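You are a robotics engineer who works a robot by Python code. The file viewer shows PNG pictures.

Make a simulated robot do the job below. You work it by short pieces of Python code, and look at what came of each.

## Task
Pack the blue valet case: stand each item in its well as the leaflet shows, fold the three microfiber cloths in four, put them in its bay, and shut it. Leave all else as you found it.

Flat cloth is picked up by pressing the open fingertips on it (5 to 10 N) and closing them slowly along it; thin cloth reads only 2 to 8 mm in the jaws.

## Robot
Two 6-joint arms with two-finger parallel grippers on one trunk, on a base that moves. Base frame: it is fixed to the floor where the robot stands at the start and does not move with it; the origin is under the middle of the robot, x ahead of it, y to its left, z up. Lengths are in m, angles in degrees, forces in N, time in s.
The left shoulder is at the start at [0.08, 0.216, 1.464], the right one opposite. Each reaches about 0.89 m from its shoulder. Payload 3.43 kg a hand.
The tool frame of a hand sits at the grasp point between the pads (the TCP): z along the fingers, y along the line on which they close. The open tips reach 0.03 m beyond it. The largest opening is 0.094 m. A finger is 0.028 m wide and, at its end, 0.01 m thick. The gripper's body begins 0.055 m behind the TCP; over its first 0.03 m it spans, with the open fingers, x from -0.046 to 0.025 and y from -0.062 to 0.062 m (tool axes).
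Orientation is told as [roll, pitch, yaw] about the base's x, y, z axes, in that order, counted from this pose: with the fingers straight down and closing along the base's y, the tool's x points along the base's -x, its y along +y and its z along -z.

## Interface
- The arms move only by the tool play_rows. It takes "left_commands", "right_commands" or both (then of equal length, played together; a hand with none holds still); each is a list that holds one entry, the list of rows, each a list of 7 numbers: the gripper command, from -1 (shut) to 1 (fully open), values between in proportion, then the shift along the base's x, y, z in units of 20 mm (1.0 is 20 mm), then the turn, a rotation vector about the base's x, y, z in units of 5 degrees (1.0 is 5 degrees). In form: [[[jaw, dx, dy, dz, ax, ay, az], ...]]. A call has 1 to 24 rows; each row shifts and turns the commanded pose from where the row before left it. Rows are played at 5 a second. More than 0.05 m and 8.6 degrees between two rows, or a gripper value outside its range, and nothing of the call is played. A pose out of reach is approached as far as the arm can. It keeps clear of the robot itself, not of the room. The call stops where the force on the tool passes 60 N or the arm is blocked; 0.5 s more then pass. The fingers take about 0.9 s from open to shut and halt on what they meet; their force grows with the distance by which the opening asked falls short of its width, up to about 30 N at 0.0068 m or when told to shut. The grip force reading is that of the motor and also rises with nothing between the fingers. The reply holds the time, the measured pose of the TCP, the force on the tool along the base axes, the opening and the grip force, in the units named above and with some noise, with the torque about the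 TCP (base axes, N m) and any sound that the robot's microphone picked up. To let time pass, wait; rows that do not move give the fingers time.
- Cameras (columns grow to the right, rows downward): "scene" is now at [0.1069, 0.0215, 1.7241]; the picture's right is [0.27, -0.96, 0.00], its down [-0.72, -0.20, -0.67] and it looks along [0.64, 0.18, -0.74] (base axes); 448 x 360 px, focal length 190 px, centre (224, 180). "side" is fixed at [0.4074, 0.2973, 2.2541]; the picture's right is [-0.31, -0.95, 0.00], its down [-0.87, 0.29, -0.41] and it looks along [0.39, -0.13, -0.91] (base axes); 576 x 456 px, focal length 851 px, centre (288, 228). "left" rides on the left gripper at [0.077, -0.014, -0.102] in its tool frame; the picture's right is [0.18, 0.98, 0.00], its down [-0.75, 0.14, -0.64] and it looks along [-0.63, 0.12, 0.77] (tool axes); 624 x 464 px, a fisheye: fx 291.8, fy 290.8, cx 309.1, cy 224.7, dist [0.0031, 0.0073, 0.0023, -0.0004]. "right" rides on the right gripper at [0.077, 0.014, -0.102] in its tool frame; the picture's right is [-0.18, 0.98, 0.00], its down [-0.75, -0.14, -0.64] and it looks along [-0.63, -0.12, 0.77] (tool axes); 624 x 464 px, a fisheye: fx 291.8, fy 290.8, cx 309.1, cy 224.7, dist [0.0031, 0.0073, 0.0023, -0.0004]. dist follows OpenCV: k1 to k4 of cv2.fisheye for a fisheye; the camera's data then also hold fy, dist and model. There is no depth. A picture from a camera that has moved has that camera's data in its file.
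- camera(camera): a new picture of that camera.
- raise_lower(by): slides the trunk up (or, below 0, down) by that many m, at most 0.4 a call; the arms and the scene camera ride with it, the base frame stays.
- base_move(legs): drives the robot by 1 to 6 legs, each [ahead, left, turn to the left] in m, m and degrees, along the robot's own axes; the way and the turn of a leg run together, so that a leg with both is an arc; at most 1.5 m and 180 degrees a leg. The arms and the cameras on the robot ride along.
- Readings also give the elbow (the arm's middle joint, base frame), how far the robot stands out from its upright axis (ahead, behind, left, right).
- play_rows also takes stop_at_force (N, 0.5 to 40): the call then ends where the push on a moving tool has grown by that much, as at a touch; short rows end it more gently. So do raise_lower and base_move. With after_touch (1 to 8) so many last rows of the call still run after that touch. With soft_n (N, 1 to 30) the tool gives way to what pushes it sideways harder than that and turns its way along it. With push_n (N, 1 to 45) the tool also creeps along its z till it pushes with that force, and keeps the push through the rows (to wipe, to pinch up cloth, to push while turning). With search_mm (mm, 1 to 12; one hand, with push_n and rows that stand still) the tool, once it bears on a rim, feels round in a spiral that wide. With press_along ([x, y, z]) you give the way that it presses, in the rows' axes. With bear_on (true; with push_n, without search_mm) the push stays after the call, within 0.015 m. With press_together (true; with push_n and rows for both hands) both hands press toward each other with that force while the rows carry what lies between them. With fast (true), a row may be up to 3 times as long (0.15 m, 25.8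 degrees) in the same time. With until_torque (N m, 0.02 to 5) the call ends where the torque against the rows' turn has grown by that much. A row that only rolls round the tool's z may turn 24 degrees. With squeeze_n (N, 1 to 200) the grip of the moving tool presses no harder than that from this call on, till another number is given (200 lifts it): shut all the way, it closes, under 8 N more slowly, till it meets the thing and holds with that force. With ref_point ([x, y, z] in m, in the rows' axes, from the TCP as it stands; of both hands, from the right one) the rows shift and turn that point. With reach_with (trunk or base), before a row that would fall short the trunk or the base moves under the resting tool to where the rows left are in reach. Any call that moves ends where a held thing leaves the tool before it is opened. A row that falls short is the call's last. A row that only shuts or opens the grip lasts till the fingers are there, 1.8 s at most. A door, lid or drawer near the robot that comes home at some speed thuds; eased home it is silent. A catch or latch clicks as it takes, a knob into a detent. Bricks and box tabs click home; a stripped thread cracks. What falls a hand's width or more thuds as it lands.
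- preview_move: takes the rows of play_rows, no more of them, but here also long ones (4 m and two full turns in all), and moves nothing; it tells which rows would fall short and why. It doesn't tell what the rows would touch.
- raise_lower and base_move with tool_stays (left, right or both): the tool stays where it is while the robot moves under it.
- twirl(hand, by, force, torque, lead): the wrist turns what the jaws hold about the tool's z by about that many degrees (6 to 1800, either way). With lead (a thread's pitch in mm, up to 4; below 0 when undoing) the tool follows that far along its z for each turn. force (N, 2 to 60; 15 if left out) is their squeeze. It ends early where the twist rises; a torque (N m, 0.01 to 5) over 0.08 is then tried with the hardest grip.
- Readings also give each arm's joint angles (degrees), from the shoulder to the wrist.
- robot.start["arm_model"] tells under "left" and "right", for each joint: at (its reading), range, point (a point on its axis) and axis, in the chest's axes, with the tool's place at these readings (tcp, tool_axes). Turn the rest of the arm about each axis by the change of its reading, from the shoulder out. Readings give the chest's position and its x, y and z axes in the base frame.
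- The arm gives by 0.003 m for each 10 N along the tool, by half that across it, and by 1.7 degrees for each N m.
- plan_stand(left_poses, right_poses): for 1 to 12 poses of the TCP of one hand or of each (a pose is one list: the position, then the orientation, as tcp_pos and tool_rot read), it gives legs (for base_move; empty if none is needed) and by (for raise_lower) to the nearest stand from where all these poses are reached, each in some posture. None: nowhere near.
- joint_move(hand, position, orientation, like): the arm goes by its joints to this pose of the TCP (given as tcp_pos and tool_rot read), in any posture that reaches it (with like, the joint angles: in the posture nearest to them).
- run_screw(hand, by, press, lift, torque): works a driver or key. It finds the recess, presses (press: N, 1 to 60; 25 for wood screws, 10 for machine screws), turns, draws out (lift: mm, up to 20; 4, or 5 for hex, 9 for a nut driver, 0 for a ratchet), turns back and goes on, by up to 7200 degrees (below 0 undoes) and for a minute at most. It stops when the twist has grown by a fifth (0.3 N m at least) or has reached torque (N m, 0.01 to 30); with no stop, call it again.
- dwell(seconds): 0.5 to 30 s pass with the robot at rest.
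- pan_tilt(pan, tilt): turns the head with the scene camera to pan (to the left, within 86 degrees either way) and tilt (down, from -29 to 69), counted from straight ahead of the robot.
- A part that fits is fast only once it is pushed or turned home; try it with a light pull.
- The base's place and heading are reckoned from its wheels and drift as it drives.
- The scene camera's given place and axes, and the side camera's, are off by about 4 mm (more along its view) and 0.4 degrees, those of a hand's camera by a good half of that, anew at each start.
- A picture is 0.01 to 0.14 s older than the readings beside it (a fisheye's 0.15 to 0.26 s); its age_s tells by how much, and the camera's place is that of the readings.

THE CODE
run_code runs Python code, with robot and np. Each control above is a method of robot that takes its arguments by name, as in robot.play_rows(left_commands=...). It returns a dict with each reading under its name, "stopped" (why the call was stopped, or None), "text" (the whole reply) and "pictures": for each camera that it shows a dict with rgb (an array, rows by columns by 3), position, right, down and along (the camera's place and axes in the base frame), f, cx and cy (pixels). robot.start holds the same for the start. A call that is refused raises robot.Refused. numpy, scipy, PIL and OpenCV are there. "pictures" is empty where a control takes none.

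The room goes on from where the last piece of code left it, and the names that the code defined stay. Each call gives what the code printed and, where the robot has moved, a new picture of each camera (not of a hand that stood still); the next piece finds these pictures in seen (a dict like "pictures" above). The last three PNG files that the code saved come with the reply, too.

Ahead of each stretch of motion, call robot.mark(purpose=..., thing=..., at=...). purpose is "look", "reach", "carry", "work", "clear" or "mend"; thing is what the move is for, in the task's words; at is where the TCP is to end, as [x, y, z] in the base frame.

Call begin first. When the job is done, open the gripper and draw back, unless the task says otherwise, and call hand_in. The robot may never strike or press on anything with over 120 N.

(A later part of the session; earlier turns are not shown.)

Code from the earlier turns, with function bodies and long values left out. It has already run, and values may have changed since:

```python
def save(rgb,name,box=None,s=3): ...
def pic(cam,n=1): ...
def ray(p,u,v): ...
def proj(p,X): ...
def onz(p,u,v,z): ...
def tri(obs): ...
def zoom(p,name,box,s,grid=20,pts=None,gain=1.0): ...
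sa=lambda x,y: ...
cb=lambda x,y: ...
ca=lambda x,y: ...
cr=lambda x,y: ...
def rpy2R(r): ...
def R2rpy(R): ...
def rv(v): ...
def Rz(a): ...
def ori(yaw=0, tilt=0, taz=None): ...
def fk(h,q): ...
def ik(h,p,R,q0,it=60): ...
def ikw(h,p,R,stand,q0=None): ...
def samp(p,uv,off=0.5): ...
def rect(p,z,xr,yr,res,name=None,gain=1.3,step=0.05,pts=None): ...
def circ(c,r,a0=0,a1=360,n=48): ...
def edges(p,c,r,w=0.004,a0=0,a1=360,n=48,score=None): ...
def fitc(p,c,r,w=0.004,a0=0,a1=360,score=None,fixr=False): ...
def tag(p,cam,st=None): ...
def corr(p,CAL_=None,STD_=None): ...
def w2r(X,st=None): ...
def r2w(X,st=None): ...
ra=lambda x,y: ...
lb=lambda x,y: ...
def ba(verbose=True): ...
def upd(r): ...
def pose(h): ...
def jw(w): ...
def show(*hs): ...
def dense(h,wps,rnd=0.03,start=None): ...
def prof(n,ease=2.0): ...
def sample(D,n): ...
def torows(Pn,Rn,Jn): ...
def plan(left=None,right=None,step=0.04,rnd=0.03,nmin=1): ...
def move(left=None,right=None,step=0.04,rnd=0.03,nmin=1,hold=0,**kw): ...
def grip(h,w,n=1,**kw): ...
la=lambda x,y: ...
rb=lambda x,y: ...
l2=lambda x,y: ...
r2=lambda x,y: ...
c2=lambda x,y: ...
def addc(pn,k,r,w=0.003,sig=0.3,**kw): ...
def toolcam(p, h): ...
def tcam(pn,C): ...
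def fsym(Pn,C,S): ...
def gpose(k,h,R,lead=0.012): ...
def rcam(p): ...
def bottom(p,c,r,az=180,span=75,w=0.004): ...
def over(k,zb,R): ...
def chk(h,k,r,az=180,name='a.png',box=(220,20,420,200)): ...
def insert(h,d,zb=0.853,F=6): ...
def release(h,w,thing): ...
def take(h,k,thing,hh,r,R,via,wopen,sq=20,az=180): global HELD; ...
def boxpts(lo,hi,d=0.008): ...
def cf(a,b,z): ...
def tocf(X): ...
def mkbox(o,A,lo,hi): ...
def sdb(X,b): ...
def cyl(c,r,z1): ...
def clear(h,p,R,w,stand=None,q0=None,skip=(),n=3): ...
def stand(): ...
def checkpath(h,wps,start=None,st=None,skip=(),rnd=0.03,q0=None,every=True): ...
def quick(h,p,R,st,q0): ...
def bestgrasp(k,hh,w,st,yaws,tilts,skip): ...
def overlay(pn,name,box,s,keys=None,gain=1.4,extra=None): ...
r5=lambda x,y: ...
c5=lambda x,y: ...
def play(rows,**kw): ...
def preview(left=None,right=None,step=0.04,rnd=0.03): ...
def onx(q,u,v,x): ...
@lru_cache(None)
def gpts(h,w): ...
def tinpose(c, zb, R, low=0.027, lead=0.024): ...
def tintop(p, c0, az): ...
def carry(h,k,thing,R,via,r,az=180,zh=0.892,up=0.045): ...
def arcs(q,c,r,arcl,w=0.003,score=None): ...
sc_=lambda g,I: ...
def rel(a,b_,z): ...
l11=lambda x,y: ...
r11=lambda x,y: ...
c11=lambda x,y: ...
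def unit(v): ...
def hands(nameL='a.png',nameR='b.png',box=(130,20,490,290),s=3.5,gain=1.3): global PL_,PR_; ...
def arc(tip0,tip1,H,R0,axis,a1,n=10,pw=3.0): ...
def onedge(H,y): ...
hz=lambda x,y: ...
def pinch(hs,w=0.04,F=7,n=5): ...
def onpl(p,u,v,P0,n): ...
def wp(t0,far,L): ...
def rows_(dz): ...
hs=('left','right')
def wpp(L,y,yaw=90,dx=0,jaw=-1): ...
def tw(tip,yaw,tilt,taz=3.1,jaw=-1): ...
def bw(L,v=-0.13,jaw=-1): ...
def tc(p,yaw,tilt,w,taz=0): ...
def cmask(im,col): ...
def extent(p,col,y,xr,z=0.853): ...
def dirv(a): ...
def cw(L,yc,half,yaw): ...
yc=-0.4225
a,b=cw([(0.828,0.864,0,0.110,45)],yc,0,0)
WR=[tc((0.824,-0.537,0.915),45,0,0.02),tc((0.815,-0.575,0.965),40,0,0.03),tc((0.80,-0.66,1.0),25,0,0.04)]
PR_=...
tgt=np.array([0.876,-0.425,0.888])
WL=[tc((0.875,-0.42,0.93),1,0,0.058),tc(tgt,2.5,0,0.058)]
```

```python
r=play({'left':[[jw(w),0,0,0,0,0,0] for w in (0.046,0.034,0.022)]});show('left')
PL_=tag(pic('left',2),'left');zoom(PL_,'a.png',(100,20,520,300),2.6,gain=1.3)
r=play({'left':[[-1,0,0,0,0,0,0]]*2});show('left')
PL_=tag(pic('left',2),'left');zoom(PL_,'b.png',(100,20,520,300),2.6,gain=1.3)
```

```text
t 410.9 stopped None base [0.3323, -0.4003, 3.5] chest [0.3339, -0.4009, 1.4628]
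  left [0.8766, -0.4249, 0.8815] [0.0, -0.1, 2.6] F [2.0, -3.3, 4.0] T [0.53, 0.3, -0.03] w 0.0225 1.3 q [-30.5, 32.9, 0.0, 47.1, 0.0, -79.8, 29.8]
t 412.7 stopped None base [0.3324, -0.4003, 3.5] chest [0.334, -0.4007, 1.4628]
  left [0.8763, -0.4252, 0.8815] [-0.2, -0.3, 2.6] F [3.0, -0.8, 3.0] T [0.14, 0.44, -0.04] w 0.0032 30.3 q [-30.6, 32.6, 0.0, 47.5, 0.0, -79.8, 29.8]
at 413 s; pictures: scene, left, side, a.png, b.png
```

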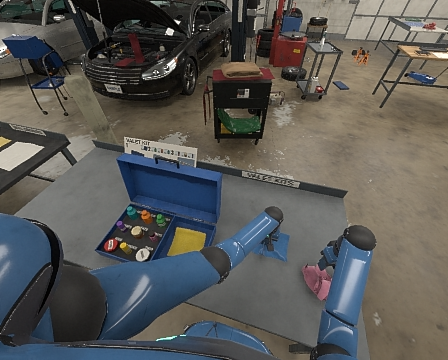

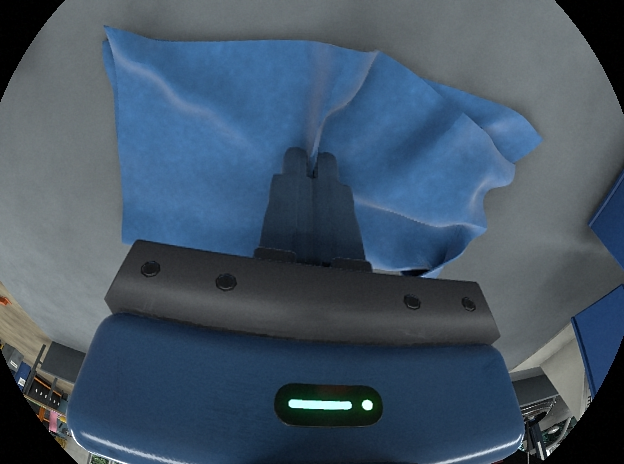

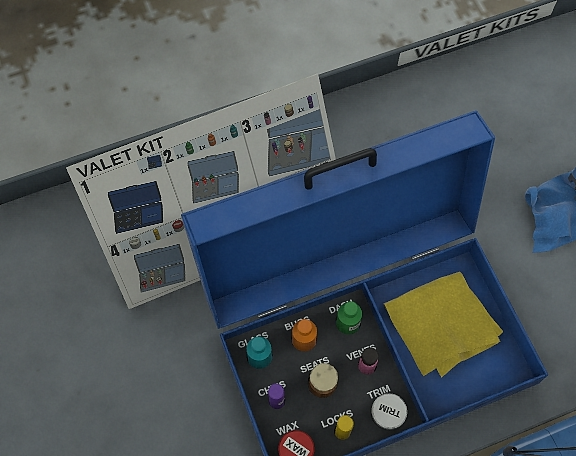

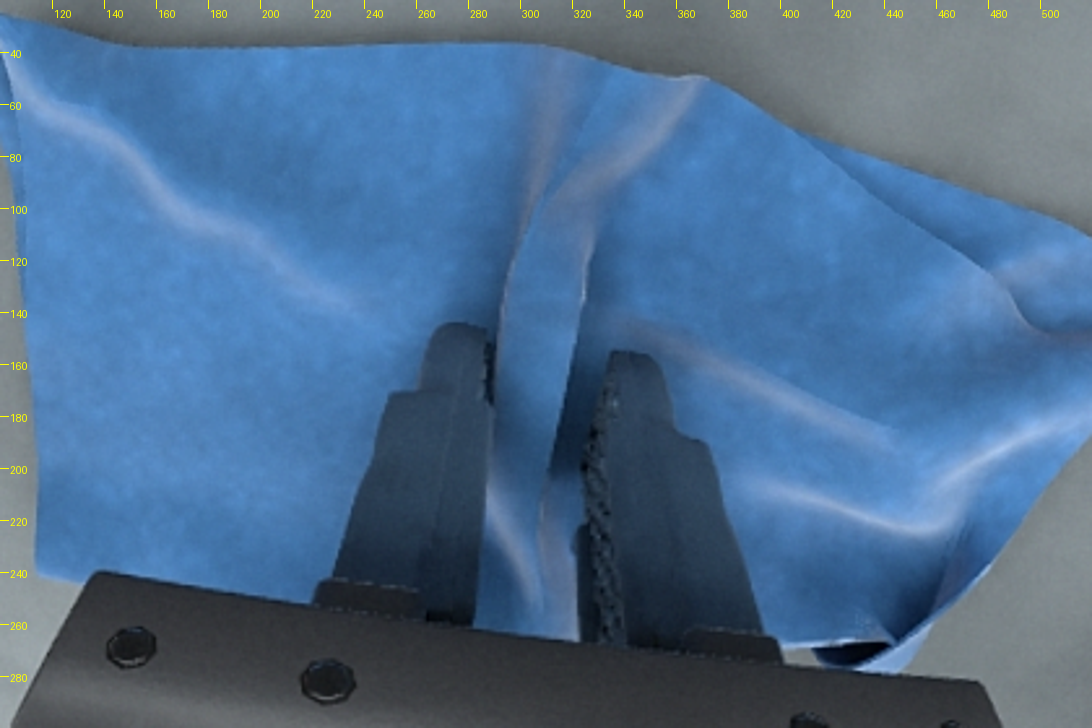

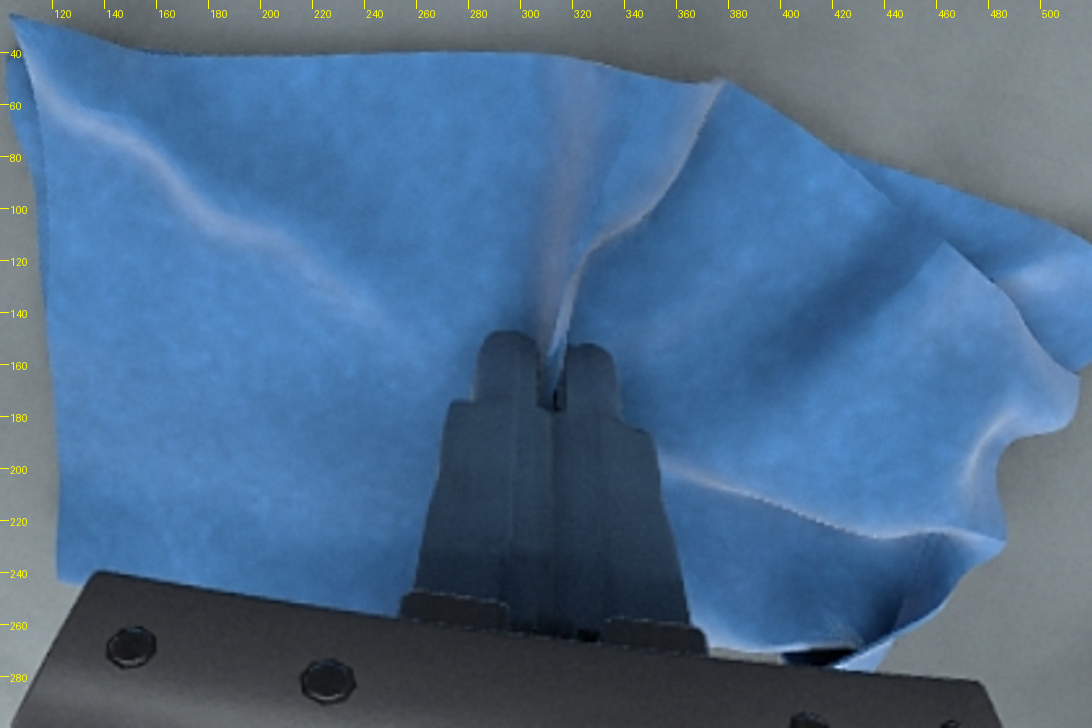

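```python
L=corr(PL_)
rect(L,0.856,(0.76,0.98),(-0.60,-0.25),0.0003,'a.png',gain=1.3)
D0=corr(tag(pic('side',4),'side'));zoom(D0,'d.png',(500,150,576,275),7,gain=1.5)
PR_=tag(pic('right',3),'right');zoom(PR_,'b.png',(380,130,580,280),5.5,gain=1.2)
print(onz(L,542,141,0.855),onz(L,551,147,0.855),onz(L,103,42,0.855),onz(L,76,38,0.855))
```

```text
[ 0.8129 -0.3009  0.855 ] [ 0.8133 -0.2909  0.855 ] [ 0.8179 -0.5401  0.855 ] [ 0.8152 -0.5582  0.855 ]
at 413 s; pictures: a.png, d.png, b.png
```

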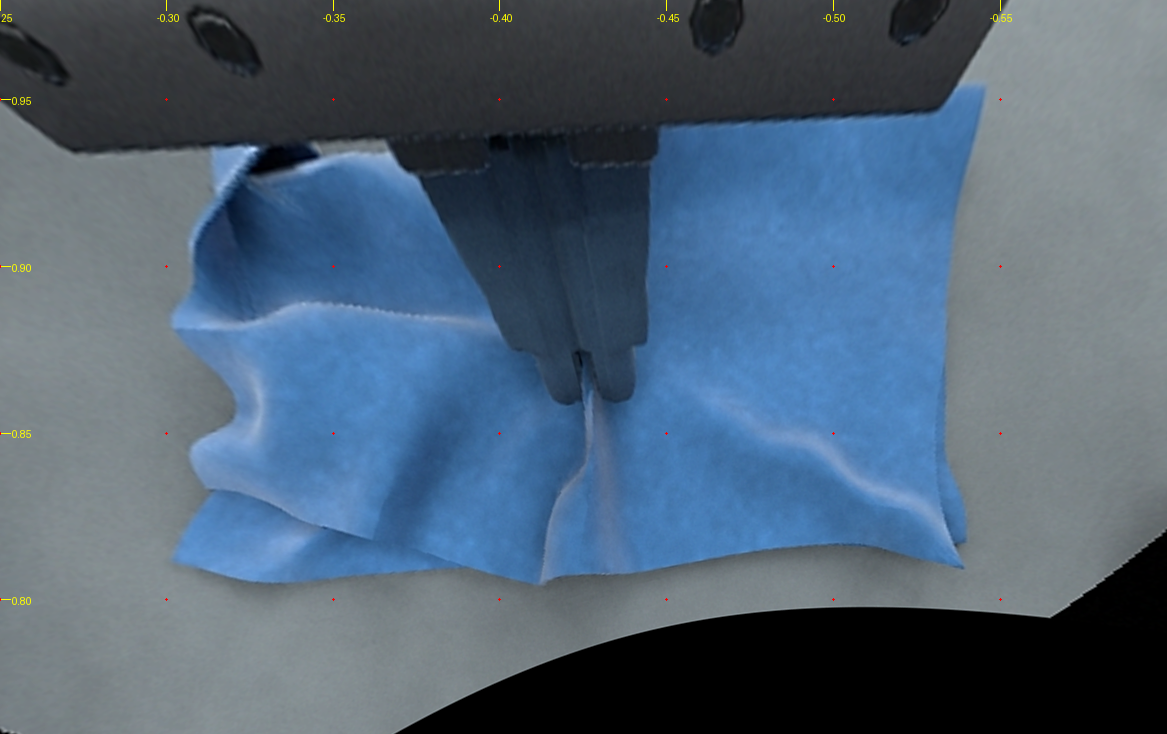

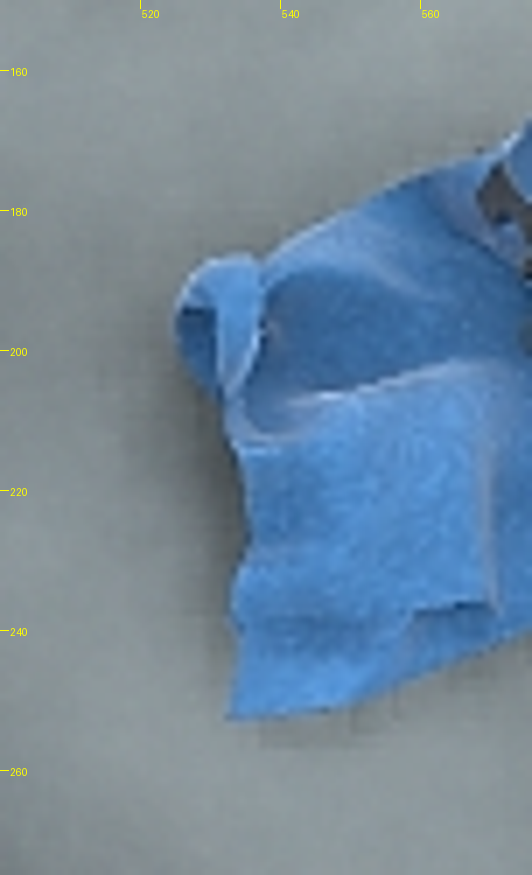

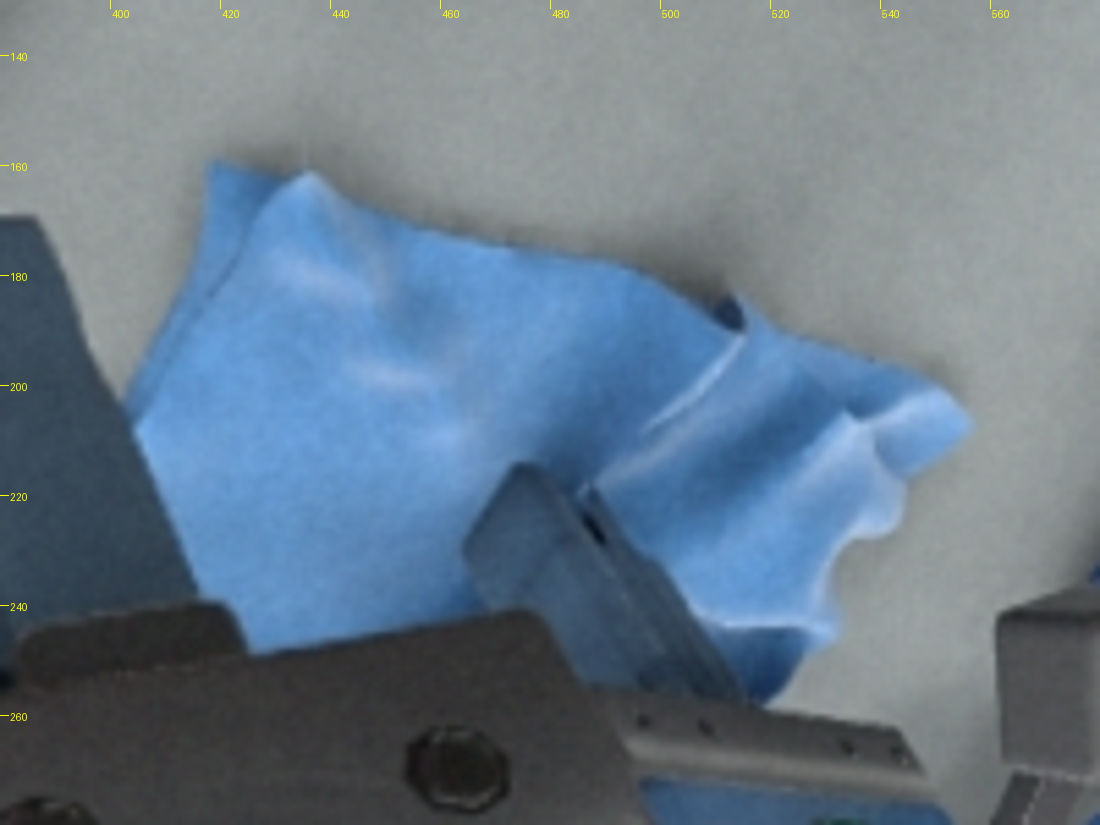

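```python
WL=[tw((0.874,-0.425,0.90),2.5,0),tw((0.86,-0.423,0.96),3,5),tw((0.83,-0.415,1.012),8,12)]
if preview(WL):
    robot.mark(purpose='carry',thing='blue microfiber cloth',at=list(WL[-1][0]))
    move(WL,step=0.02);show('left')
    PL_=tag(pic('left',2),'left');zoom(PL_,'a.png',(130,0,490,290),3,gain=1.3)
    PR_=tag(pic('right',3),'right');zoom(PR_,'b.png',(380,130,624,400),3.5,gain=1.2)
    S0=corr(tag(pic('scene',4),'scene'));zoom(S0,'s.png',(225,190,310,280),9,gain=1.2)
```

```text
every row is in reach
t 415.3 stopped None base [0.3323, -0.4003, 3.5] chest [0.3343, -0.4007, 1.4628]
  left [0.8237, -0.4146, 1.0402] [-1.0, -11.8, 8.4] F [1.5, 0.8, -0.2] T [-0.15, 0.2, 0.01] w 0.0032 29.9 q [-35.2, 18.1, 0.0, 98.8, -7.2, -107.1, 37.5]
at 416 s; pictures: scene, left, side, a.png, b.png, s.png
```

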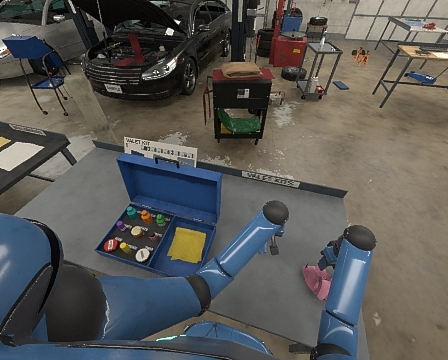

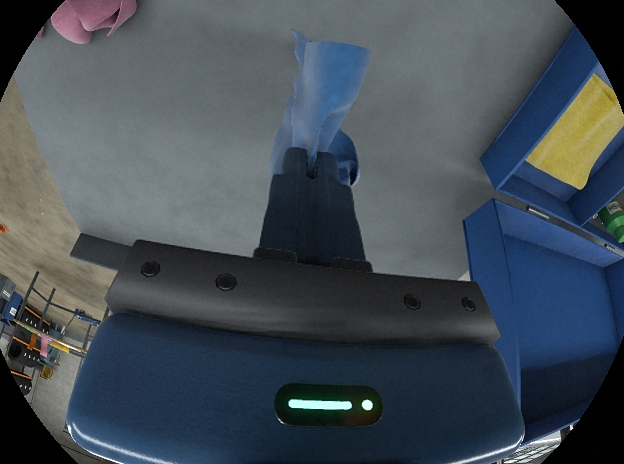

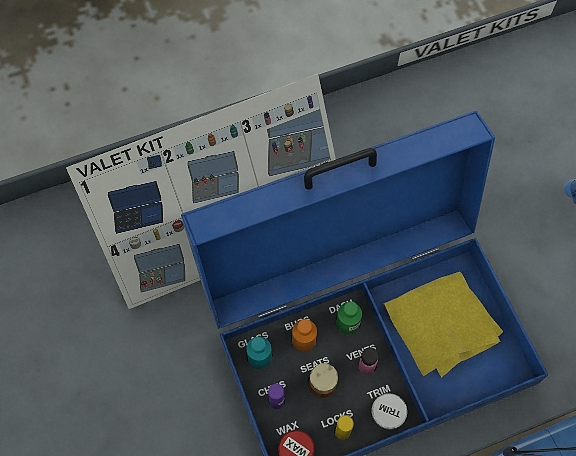

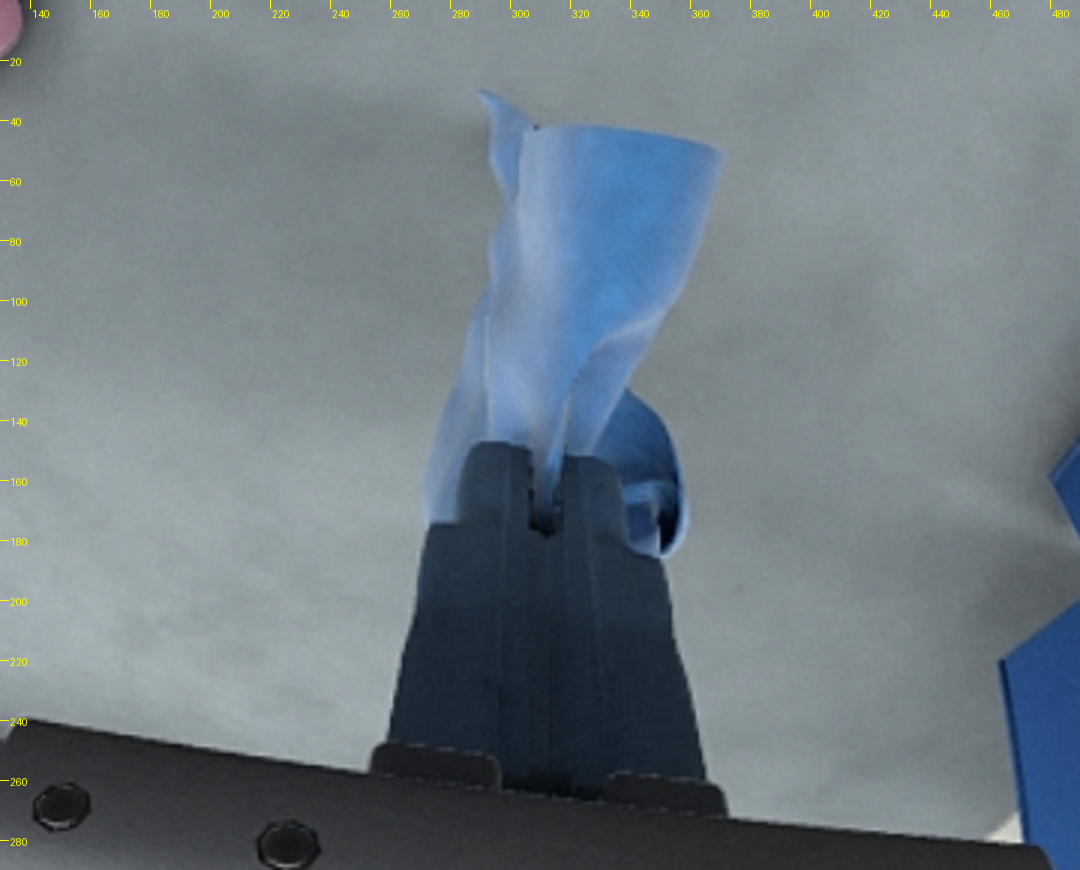

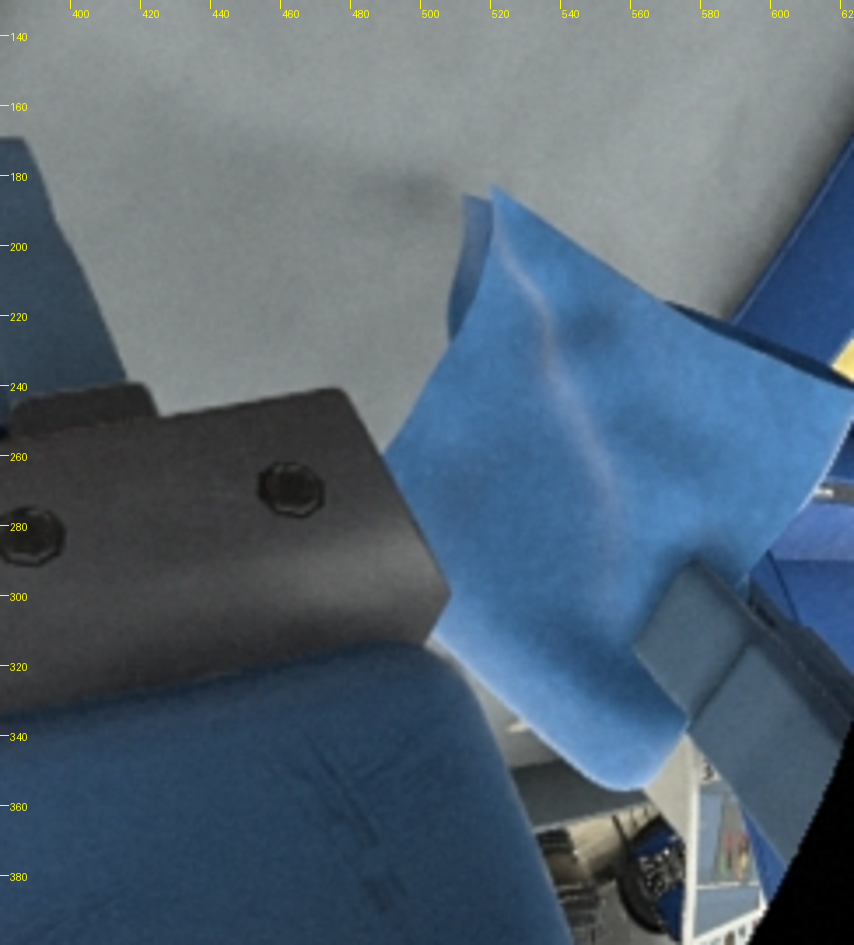

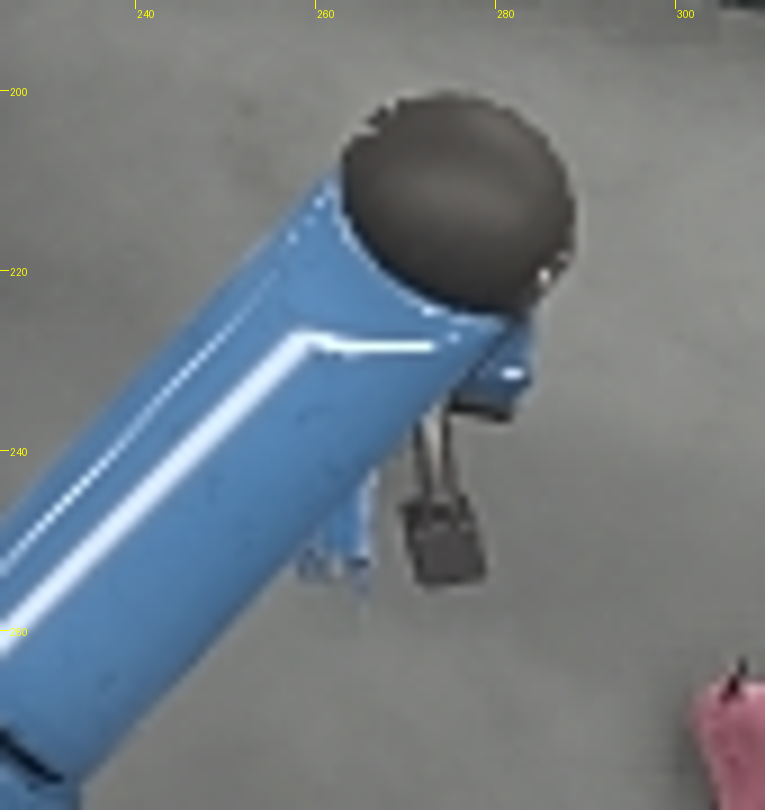

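```python
WL=[tw((0.77,-0.375,1.033),33,18),tw((0.728,-0.305,1.052),62,24),tw(cf(-0.155,-0.22,1.056),88,26),tw(cf(-0.178,-0.135,1.043),93.1,25)]
LAYB=bw([(-0.203,1.006,19),(-0.198,0.984,14),(-0.150,0.964,8),(-0.110,0.931,2),(-0.082,0.899,-5),(-0.068,0.886,-8)])
ok=preview(WL) and preview(WL+LAYB)
checkpath('left',WL+LAYB,skip=('table',))
if ok:
    robot.mark(purpose='carry',thing='blue microfiber cloth',at=list(LAYB[-1][0]))
    move(WL,step=0.022);show('left')
    PL_=tag(pic('left',2),'left');zoom(PL_,'a.png',(130,0,490,290),3,gain=1.3)
    D0=corr(tag(pic('side',3),'side'));zoom(D0,'d.png',(360,230,576,440),4.5,gain=1.4)
    S0=corr(tag(pic('scene',4),'scene'));zoom(S0,'s.png',(150,195,240,290),9,gain=1.2)
```

```text
every row is in reach
every row is in reach
n 38 max ik err 0.0002 end q [   9.   10.    0.   87.   -1. -106.   80.] max|q6| 110.0 max dq 7.0
   ((0.028, 'body', 'lid'), 38, array([ 0.784, -0.091,  0.916]), array([   9.,   10.,    0.,   87.,   -1., -106.,   80.]), np.float64(0.0002))
   ((0.085, 'fing', 'wallR'), 34, array([ 0.736, -0.094,  0.961]), array([  11.,   -2.,    0.,  110.,    0., -107.,   78.]), np.float64(0.0))
   ((0.086, 'fing', 'wallF'), 29, array([ 0.647, -0.098,  1.014]), array([  18.,  -20.,    0.,  135.,    4., -102.,   73.]), np.float64(0.0))
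   ((0.174, 'upper', 'wallF'), 3, array([ 0.801, -0.401,  1.048]), array([ -36.,   14.,    0.,  106.,   -8., -108.,   46.]), np.float64(0.0))
t 422.1 stopped None base [0.3323, -0.4003, 3.5] chest [0.3342, -0.4007, 1.4628]
  left [0.6568, -0.1031, 1.0697] [-25.2, 0.0, 92.9] F [1.5, -0.5, -2.0] T [0.05, 0.19, 0.07] w 0.0032 29.7 q [20.2, -22.3, 0.0, 145.3, 8.8, -99.1, 72.6]
at 423 s; pictures: scene, left, side, a.png, d.png, s.png
```

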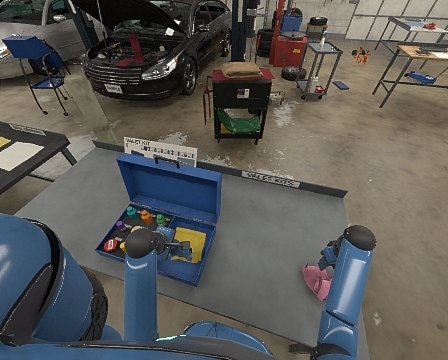

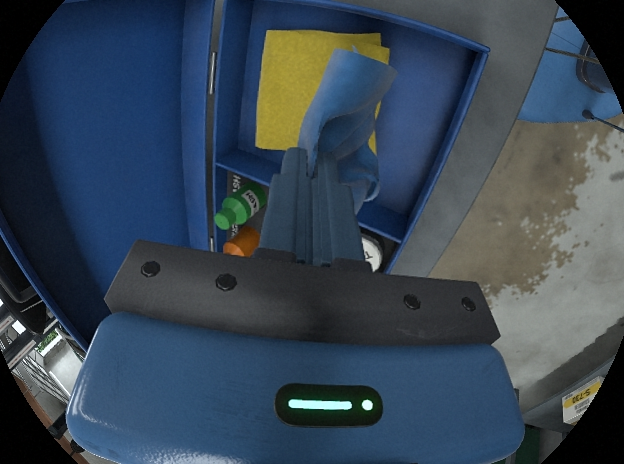

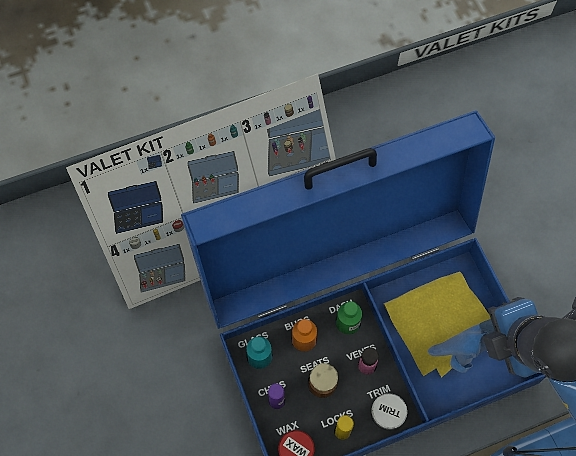

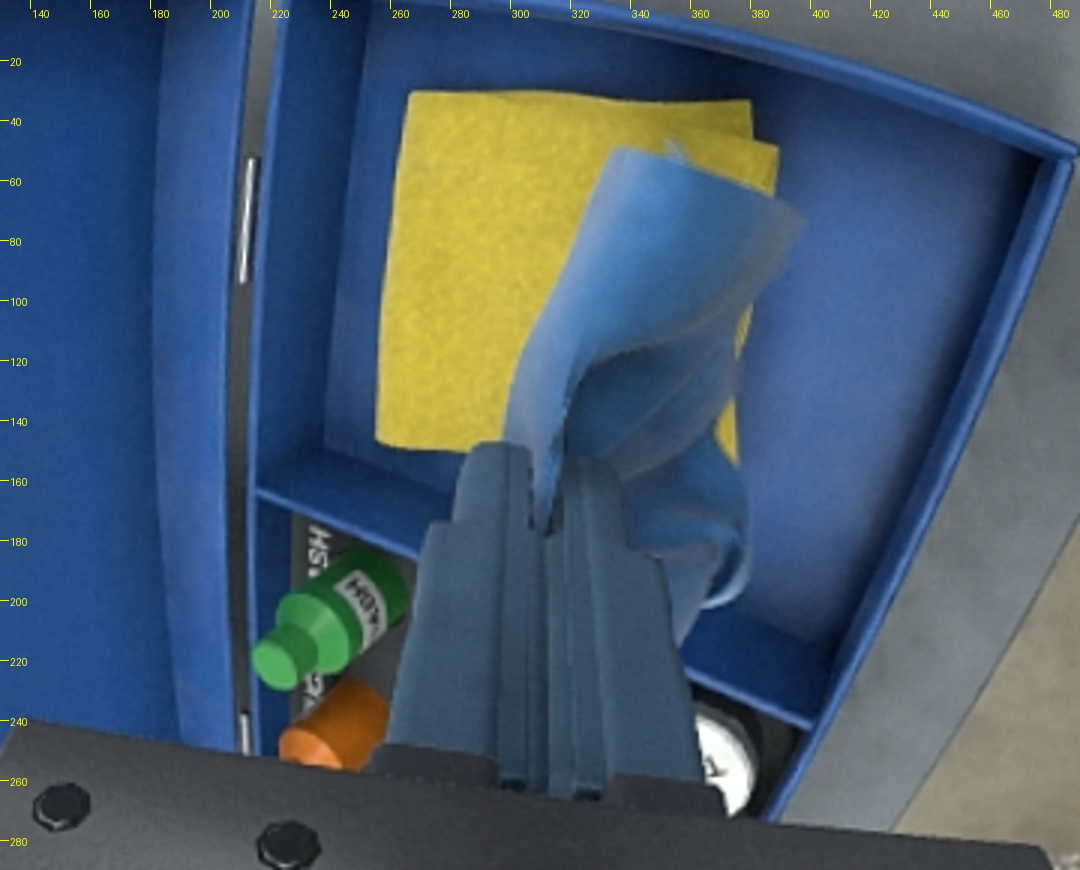

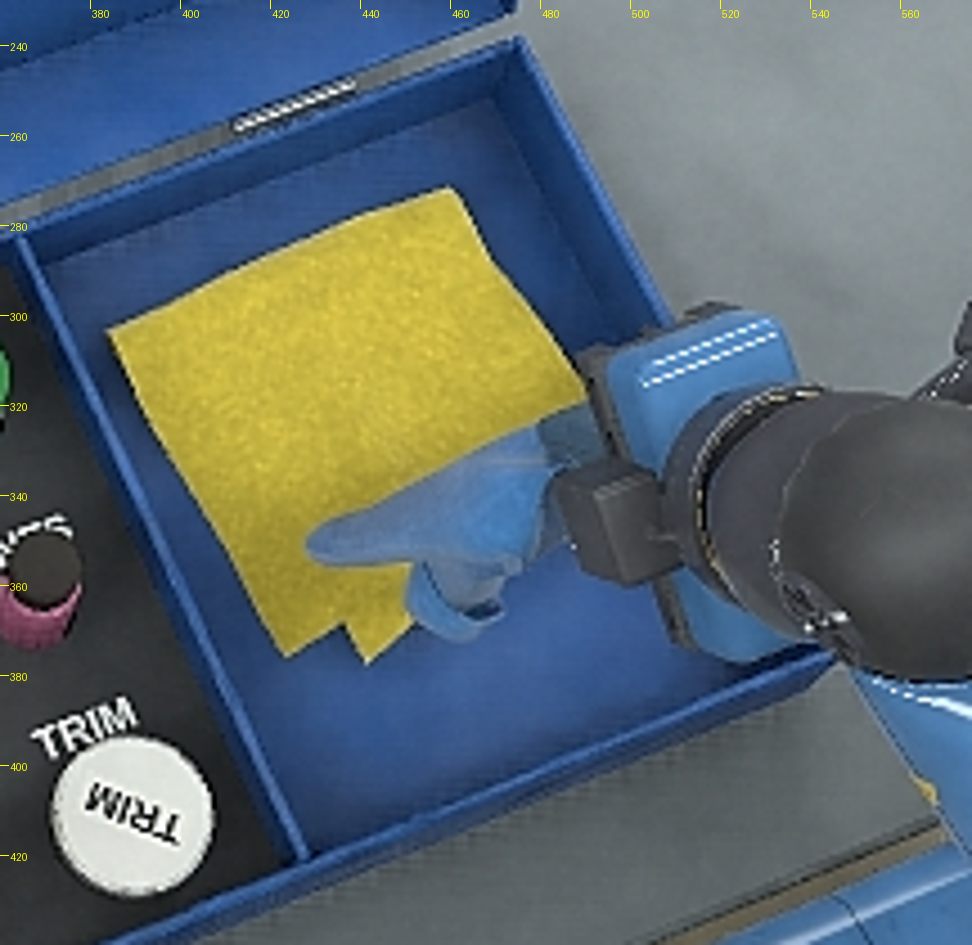

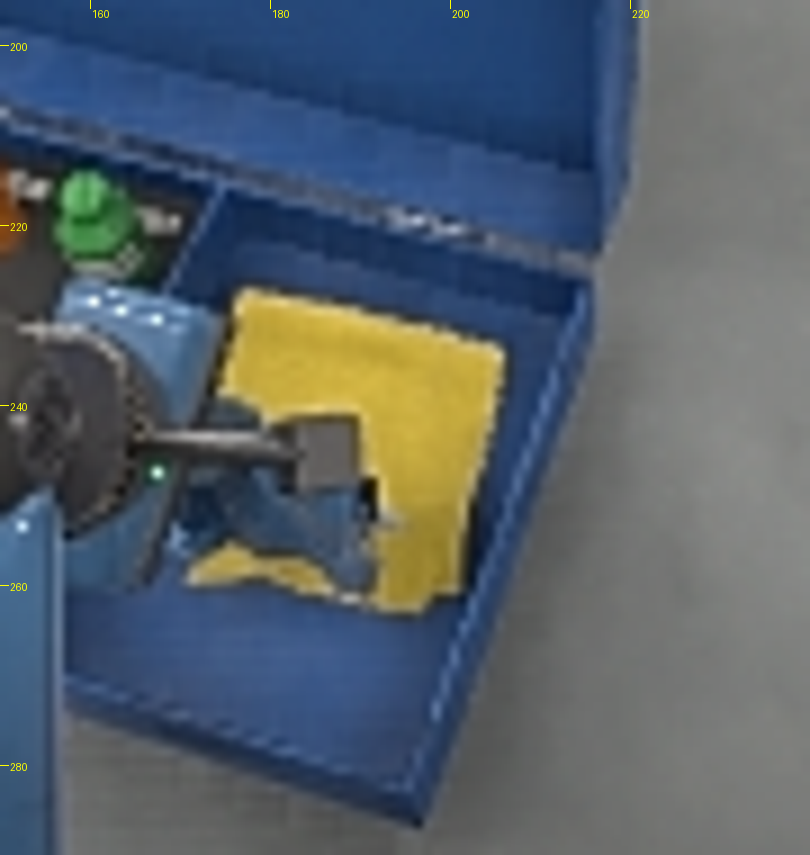

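```python
move(LAYB,step=0.014,rnd=0.015);show('left')
PL_=tag(pic('left',2),'left');zoom(PL_,'a.png',(130,0,624,330),2.2,gain=1.3)
D0=corr(tag(pic('side',3),'side'));zoom(D0,'d.png',(360,230,576,440),4.5,gain=1.4)
```

```text
t 427.4 stopped None base [0.3323, -0.4003, 3.5] chest [0.3343, -0.4006, 1.4628]
  left [0.7842, -0.0909, 0.916] [8.0, 0.1, 93.3] F [0.7, -2.5, -1.1] T [0.26, 0.25, 0.18] w 0.003 29.5 q [9.2, 10.4, 0.0, 87.4, -1.3, -105.6, 80.5]
at 427 s; pictures: scene, left, side, a.png, d.png
```

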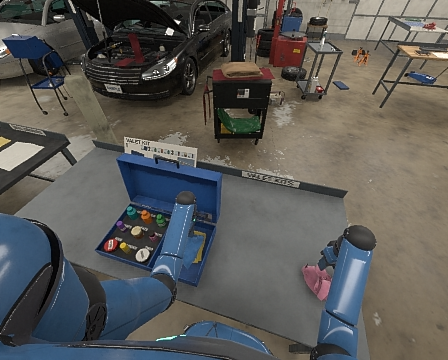

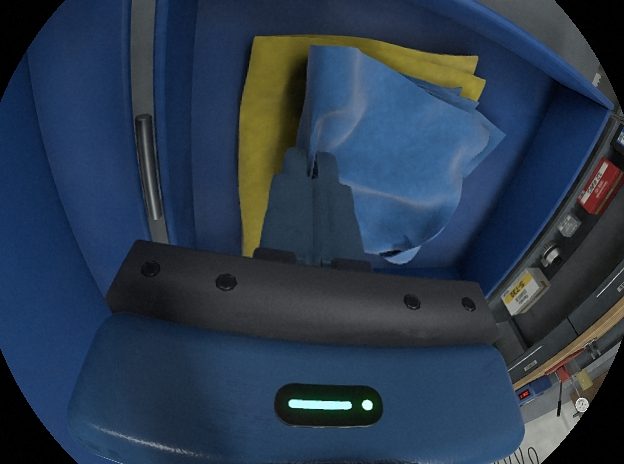

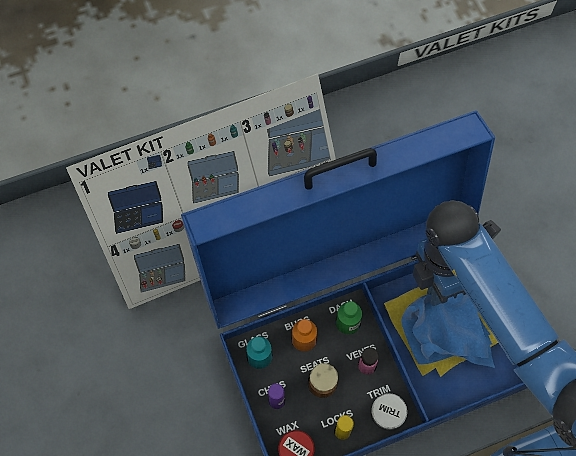

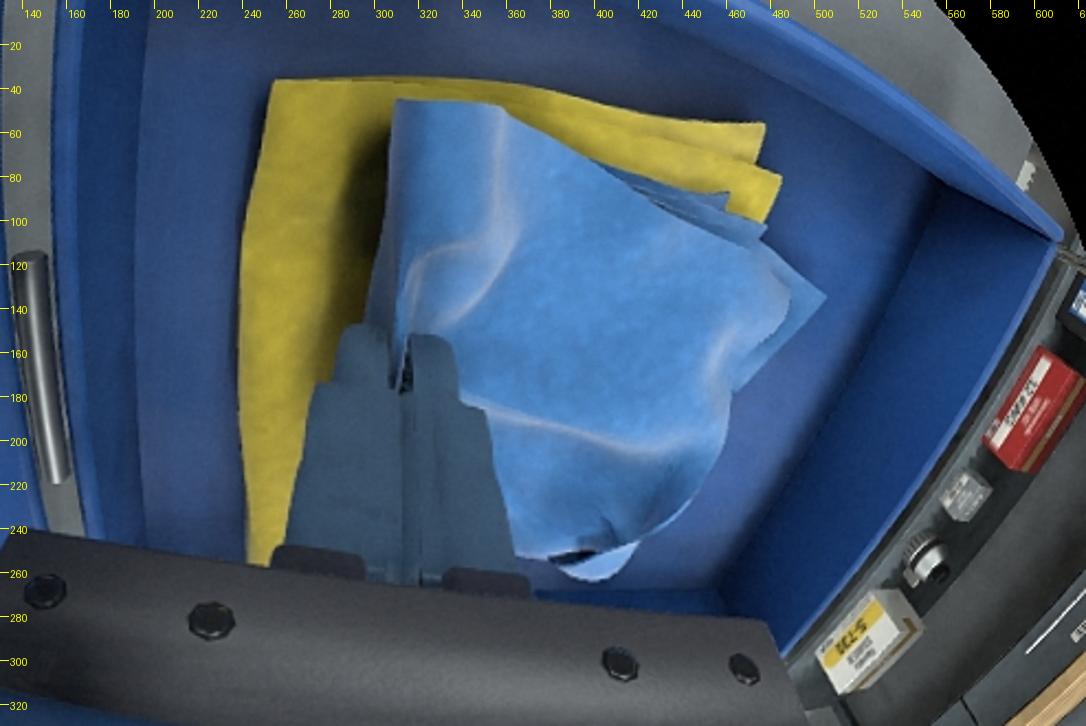

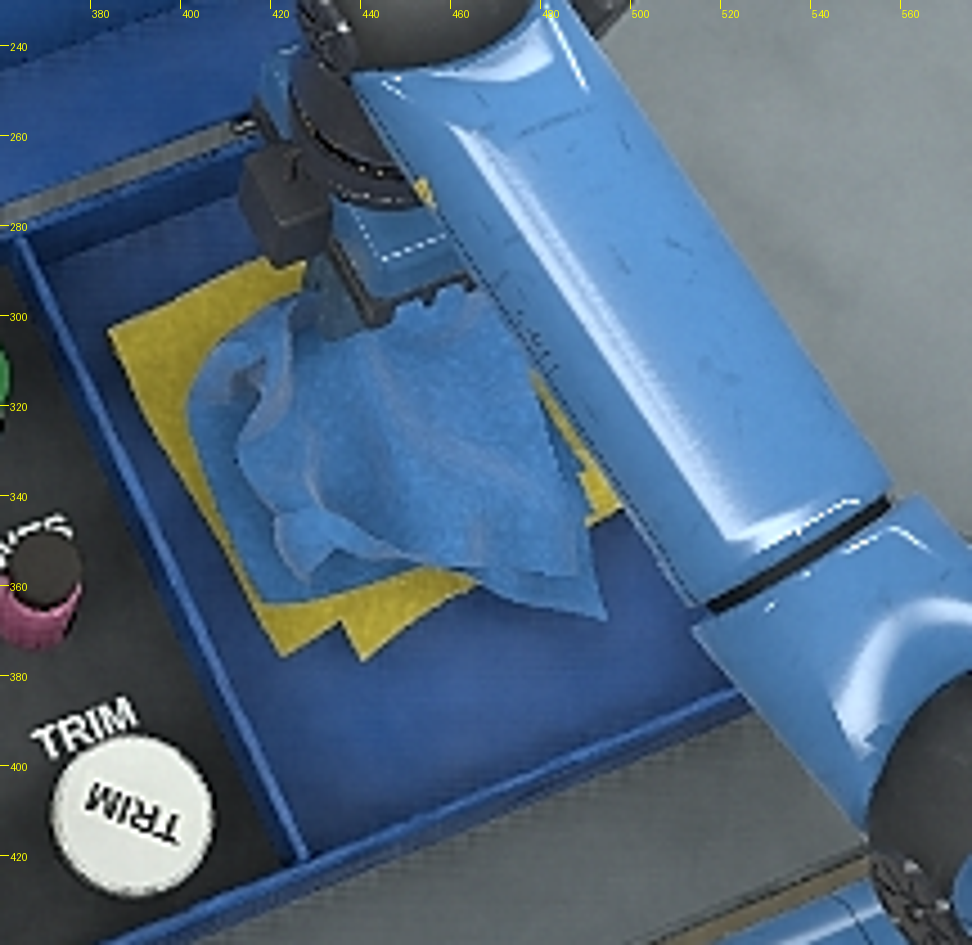

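```python
j=jw(0.018)
WL=[tw(cf(-0.056,-0.13,0.887),93.1,-3,3.1,j),tw(cf(-0.044,-0.13,0.892),93.1,2,3.1,j),tw(cf(-0.047,-0.13,0.923),93.1,5,3.1,j),tw(cf(-0.07,-0.15,0.98),93.1,10,3.1,jw(0.03))]
checkpath('left',WL,skip=('table',))
robot.mark(purpose='clear',thing='blue microfiber cloth',at=list(WL[-1][0]))
play({'left':[[j,0,0,0,0,0,0]]})
move(WL,step=0.016,rnd=0.012);show('left')
PL_=tag(pic('left',2),'left');zoom(PL_,'a.png',(180,0,560,300),2.8,gain=1.3)
D0=corr(tag(pic('side',3),'side'));zoom(D0,'d.png',(360,230,576,440),4.5,gain=1.4)
S0=corr(tag(pic('scene',4),'scene'));zoom(S0,'s.png',(150,195,240,290),9,gain=1.2)
```

```text
n 7 max ik err 0.0002 end q [   8.    1.    0.  116.    1. -107.   82.] max|q6| 107.0 max dq 7.0
   ((0.022, 'fing', 'wallB'), 3, array([ 0.801, -0.09 ,  0.933]), array([  9.,   7.,   0.,  95.,   1., -99.,  80.]), np.float64(0.0))
   ((0.023, 'body', 'lid'), 2, array([ 0.796, -0.09 ,  0.919]), array([   9.,    9.,    0.,   90.,   -0., -100.,   80.]), np.float64(0.0))
   ((0.066, 'fing', 'lid'), 6, array([ 0.777, -0.109,  1.002]), array([   8.,    2.,    0.,  114.,    1., -106.,   82.]), np.float64(0.0))
t 431.2 stopped None base [0.3323, -0.4003, 3.5] chest [0.3342, -0.4007, 1.4628]
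  left [0.7738, -0.1117, 1.01] [-9.6, -0.2, 92.8] F [0.5, -1.2, 1.2] T [0.16, 0.19, 0.21] w 0.03 0.1 q [7.8, 1.2, 0.0, 115.7, 1.3, -107.4, 82.2]
at 431 s; pictures: scene, left, side, a.png, d.png, s.png
```

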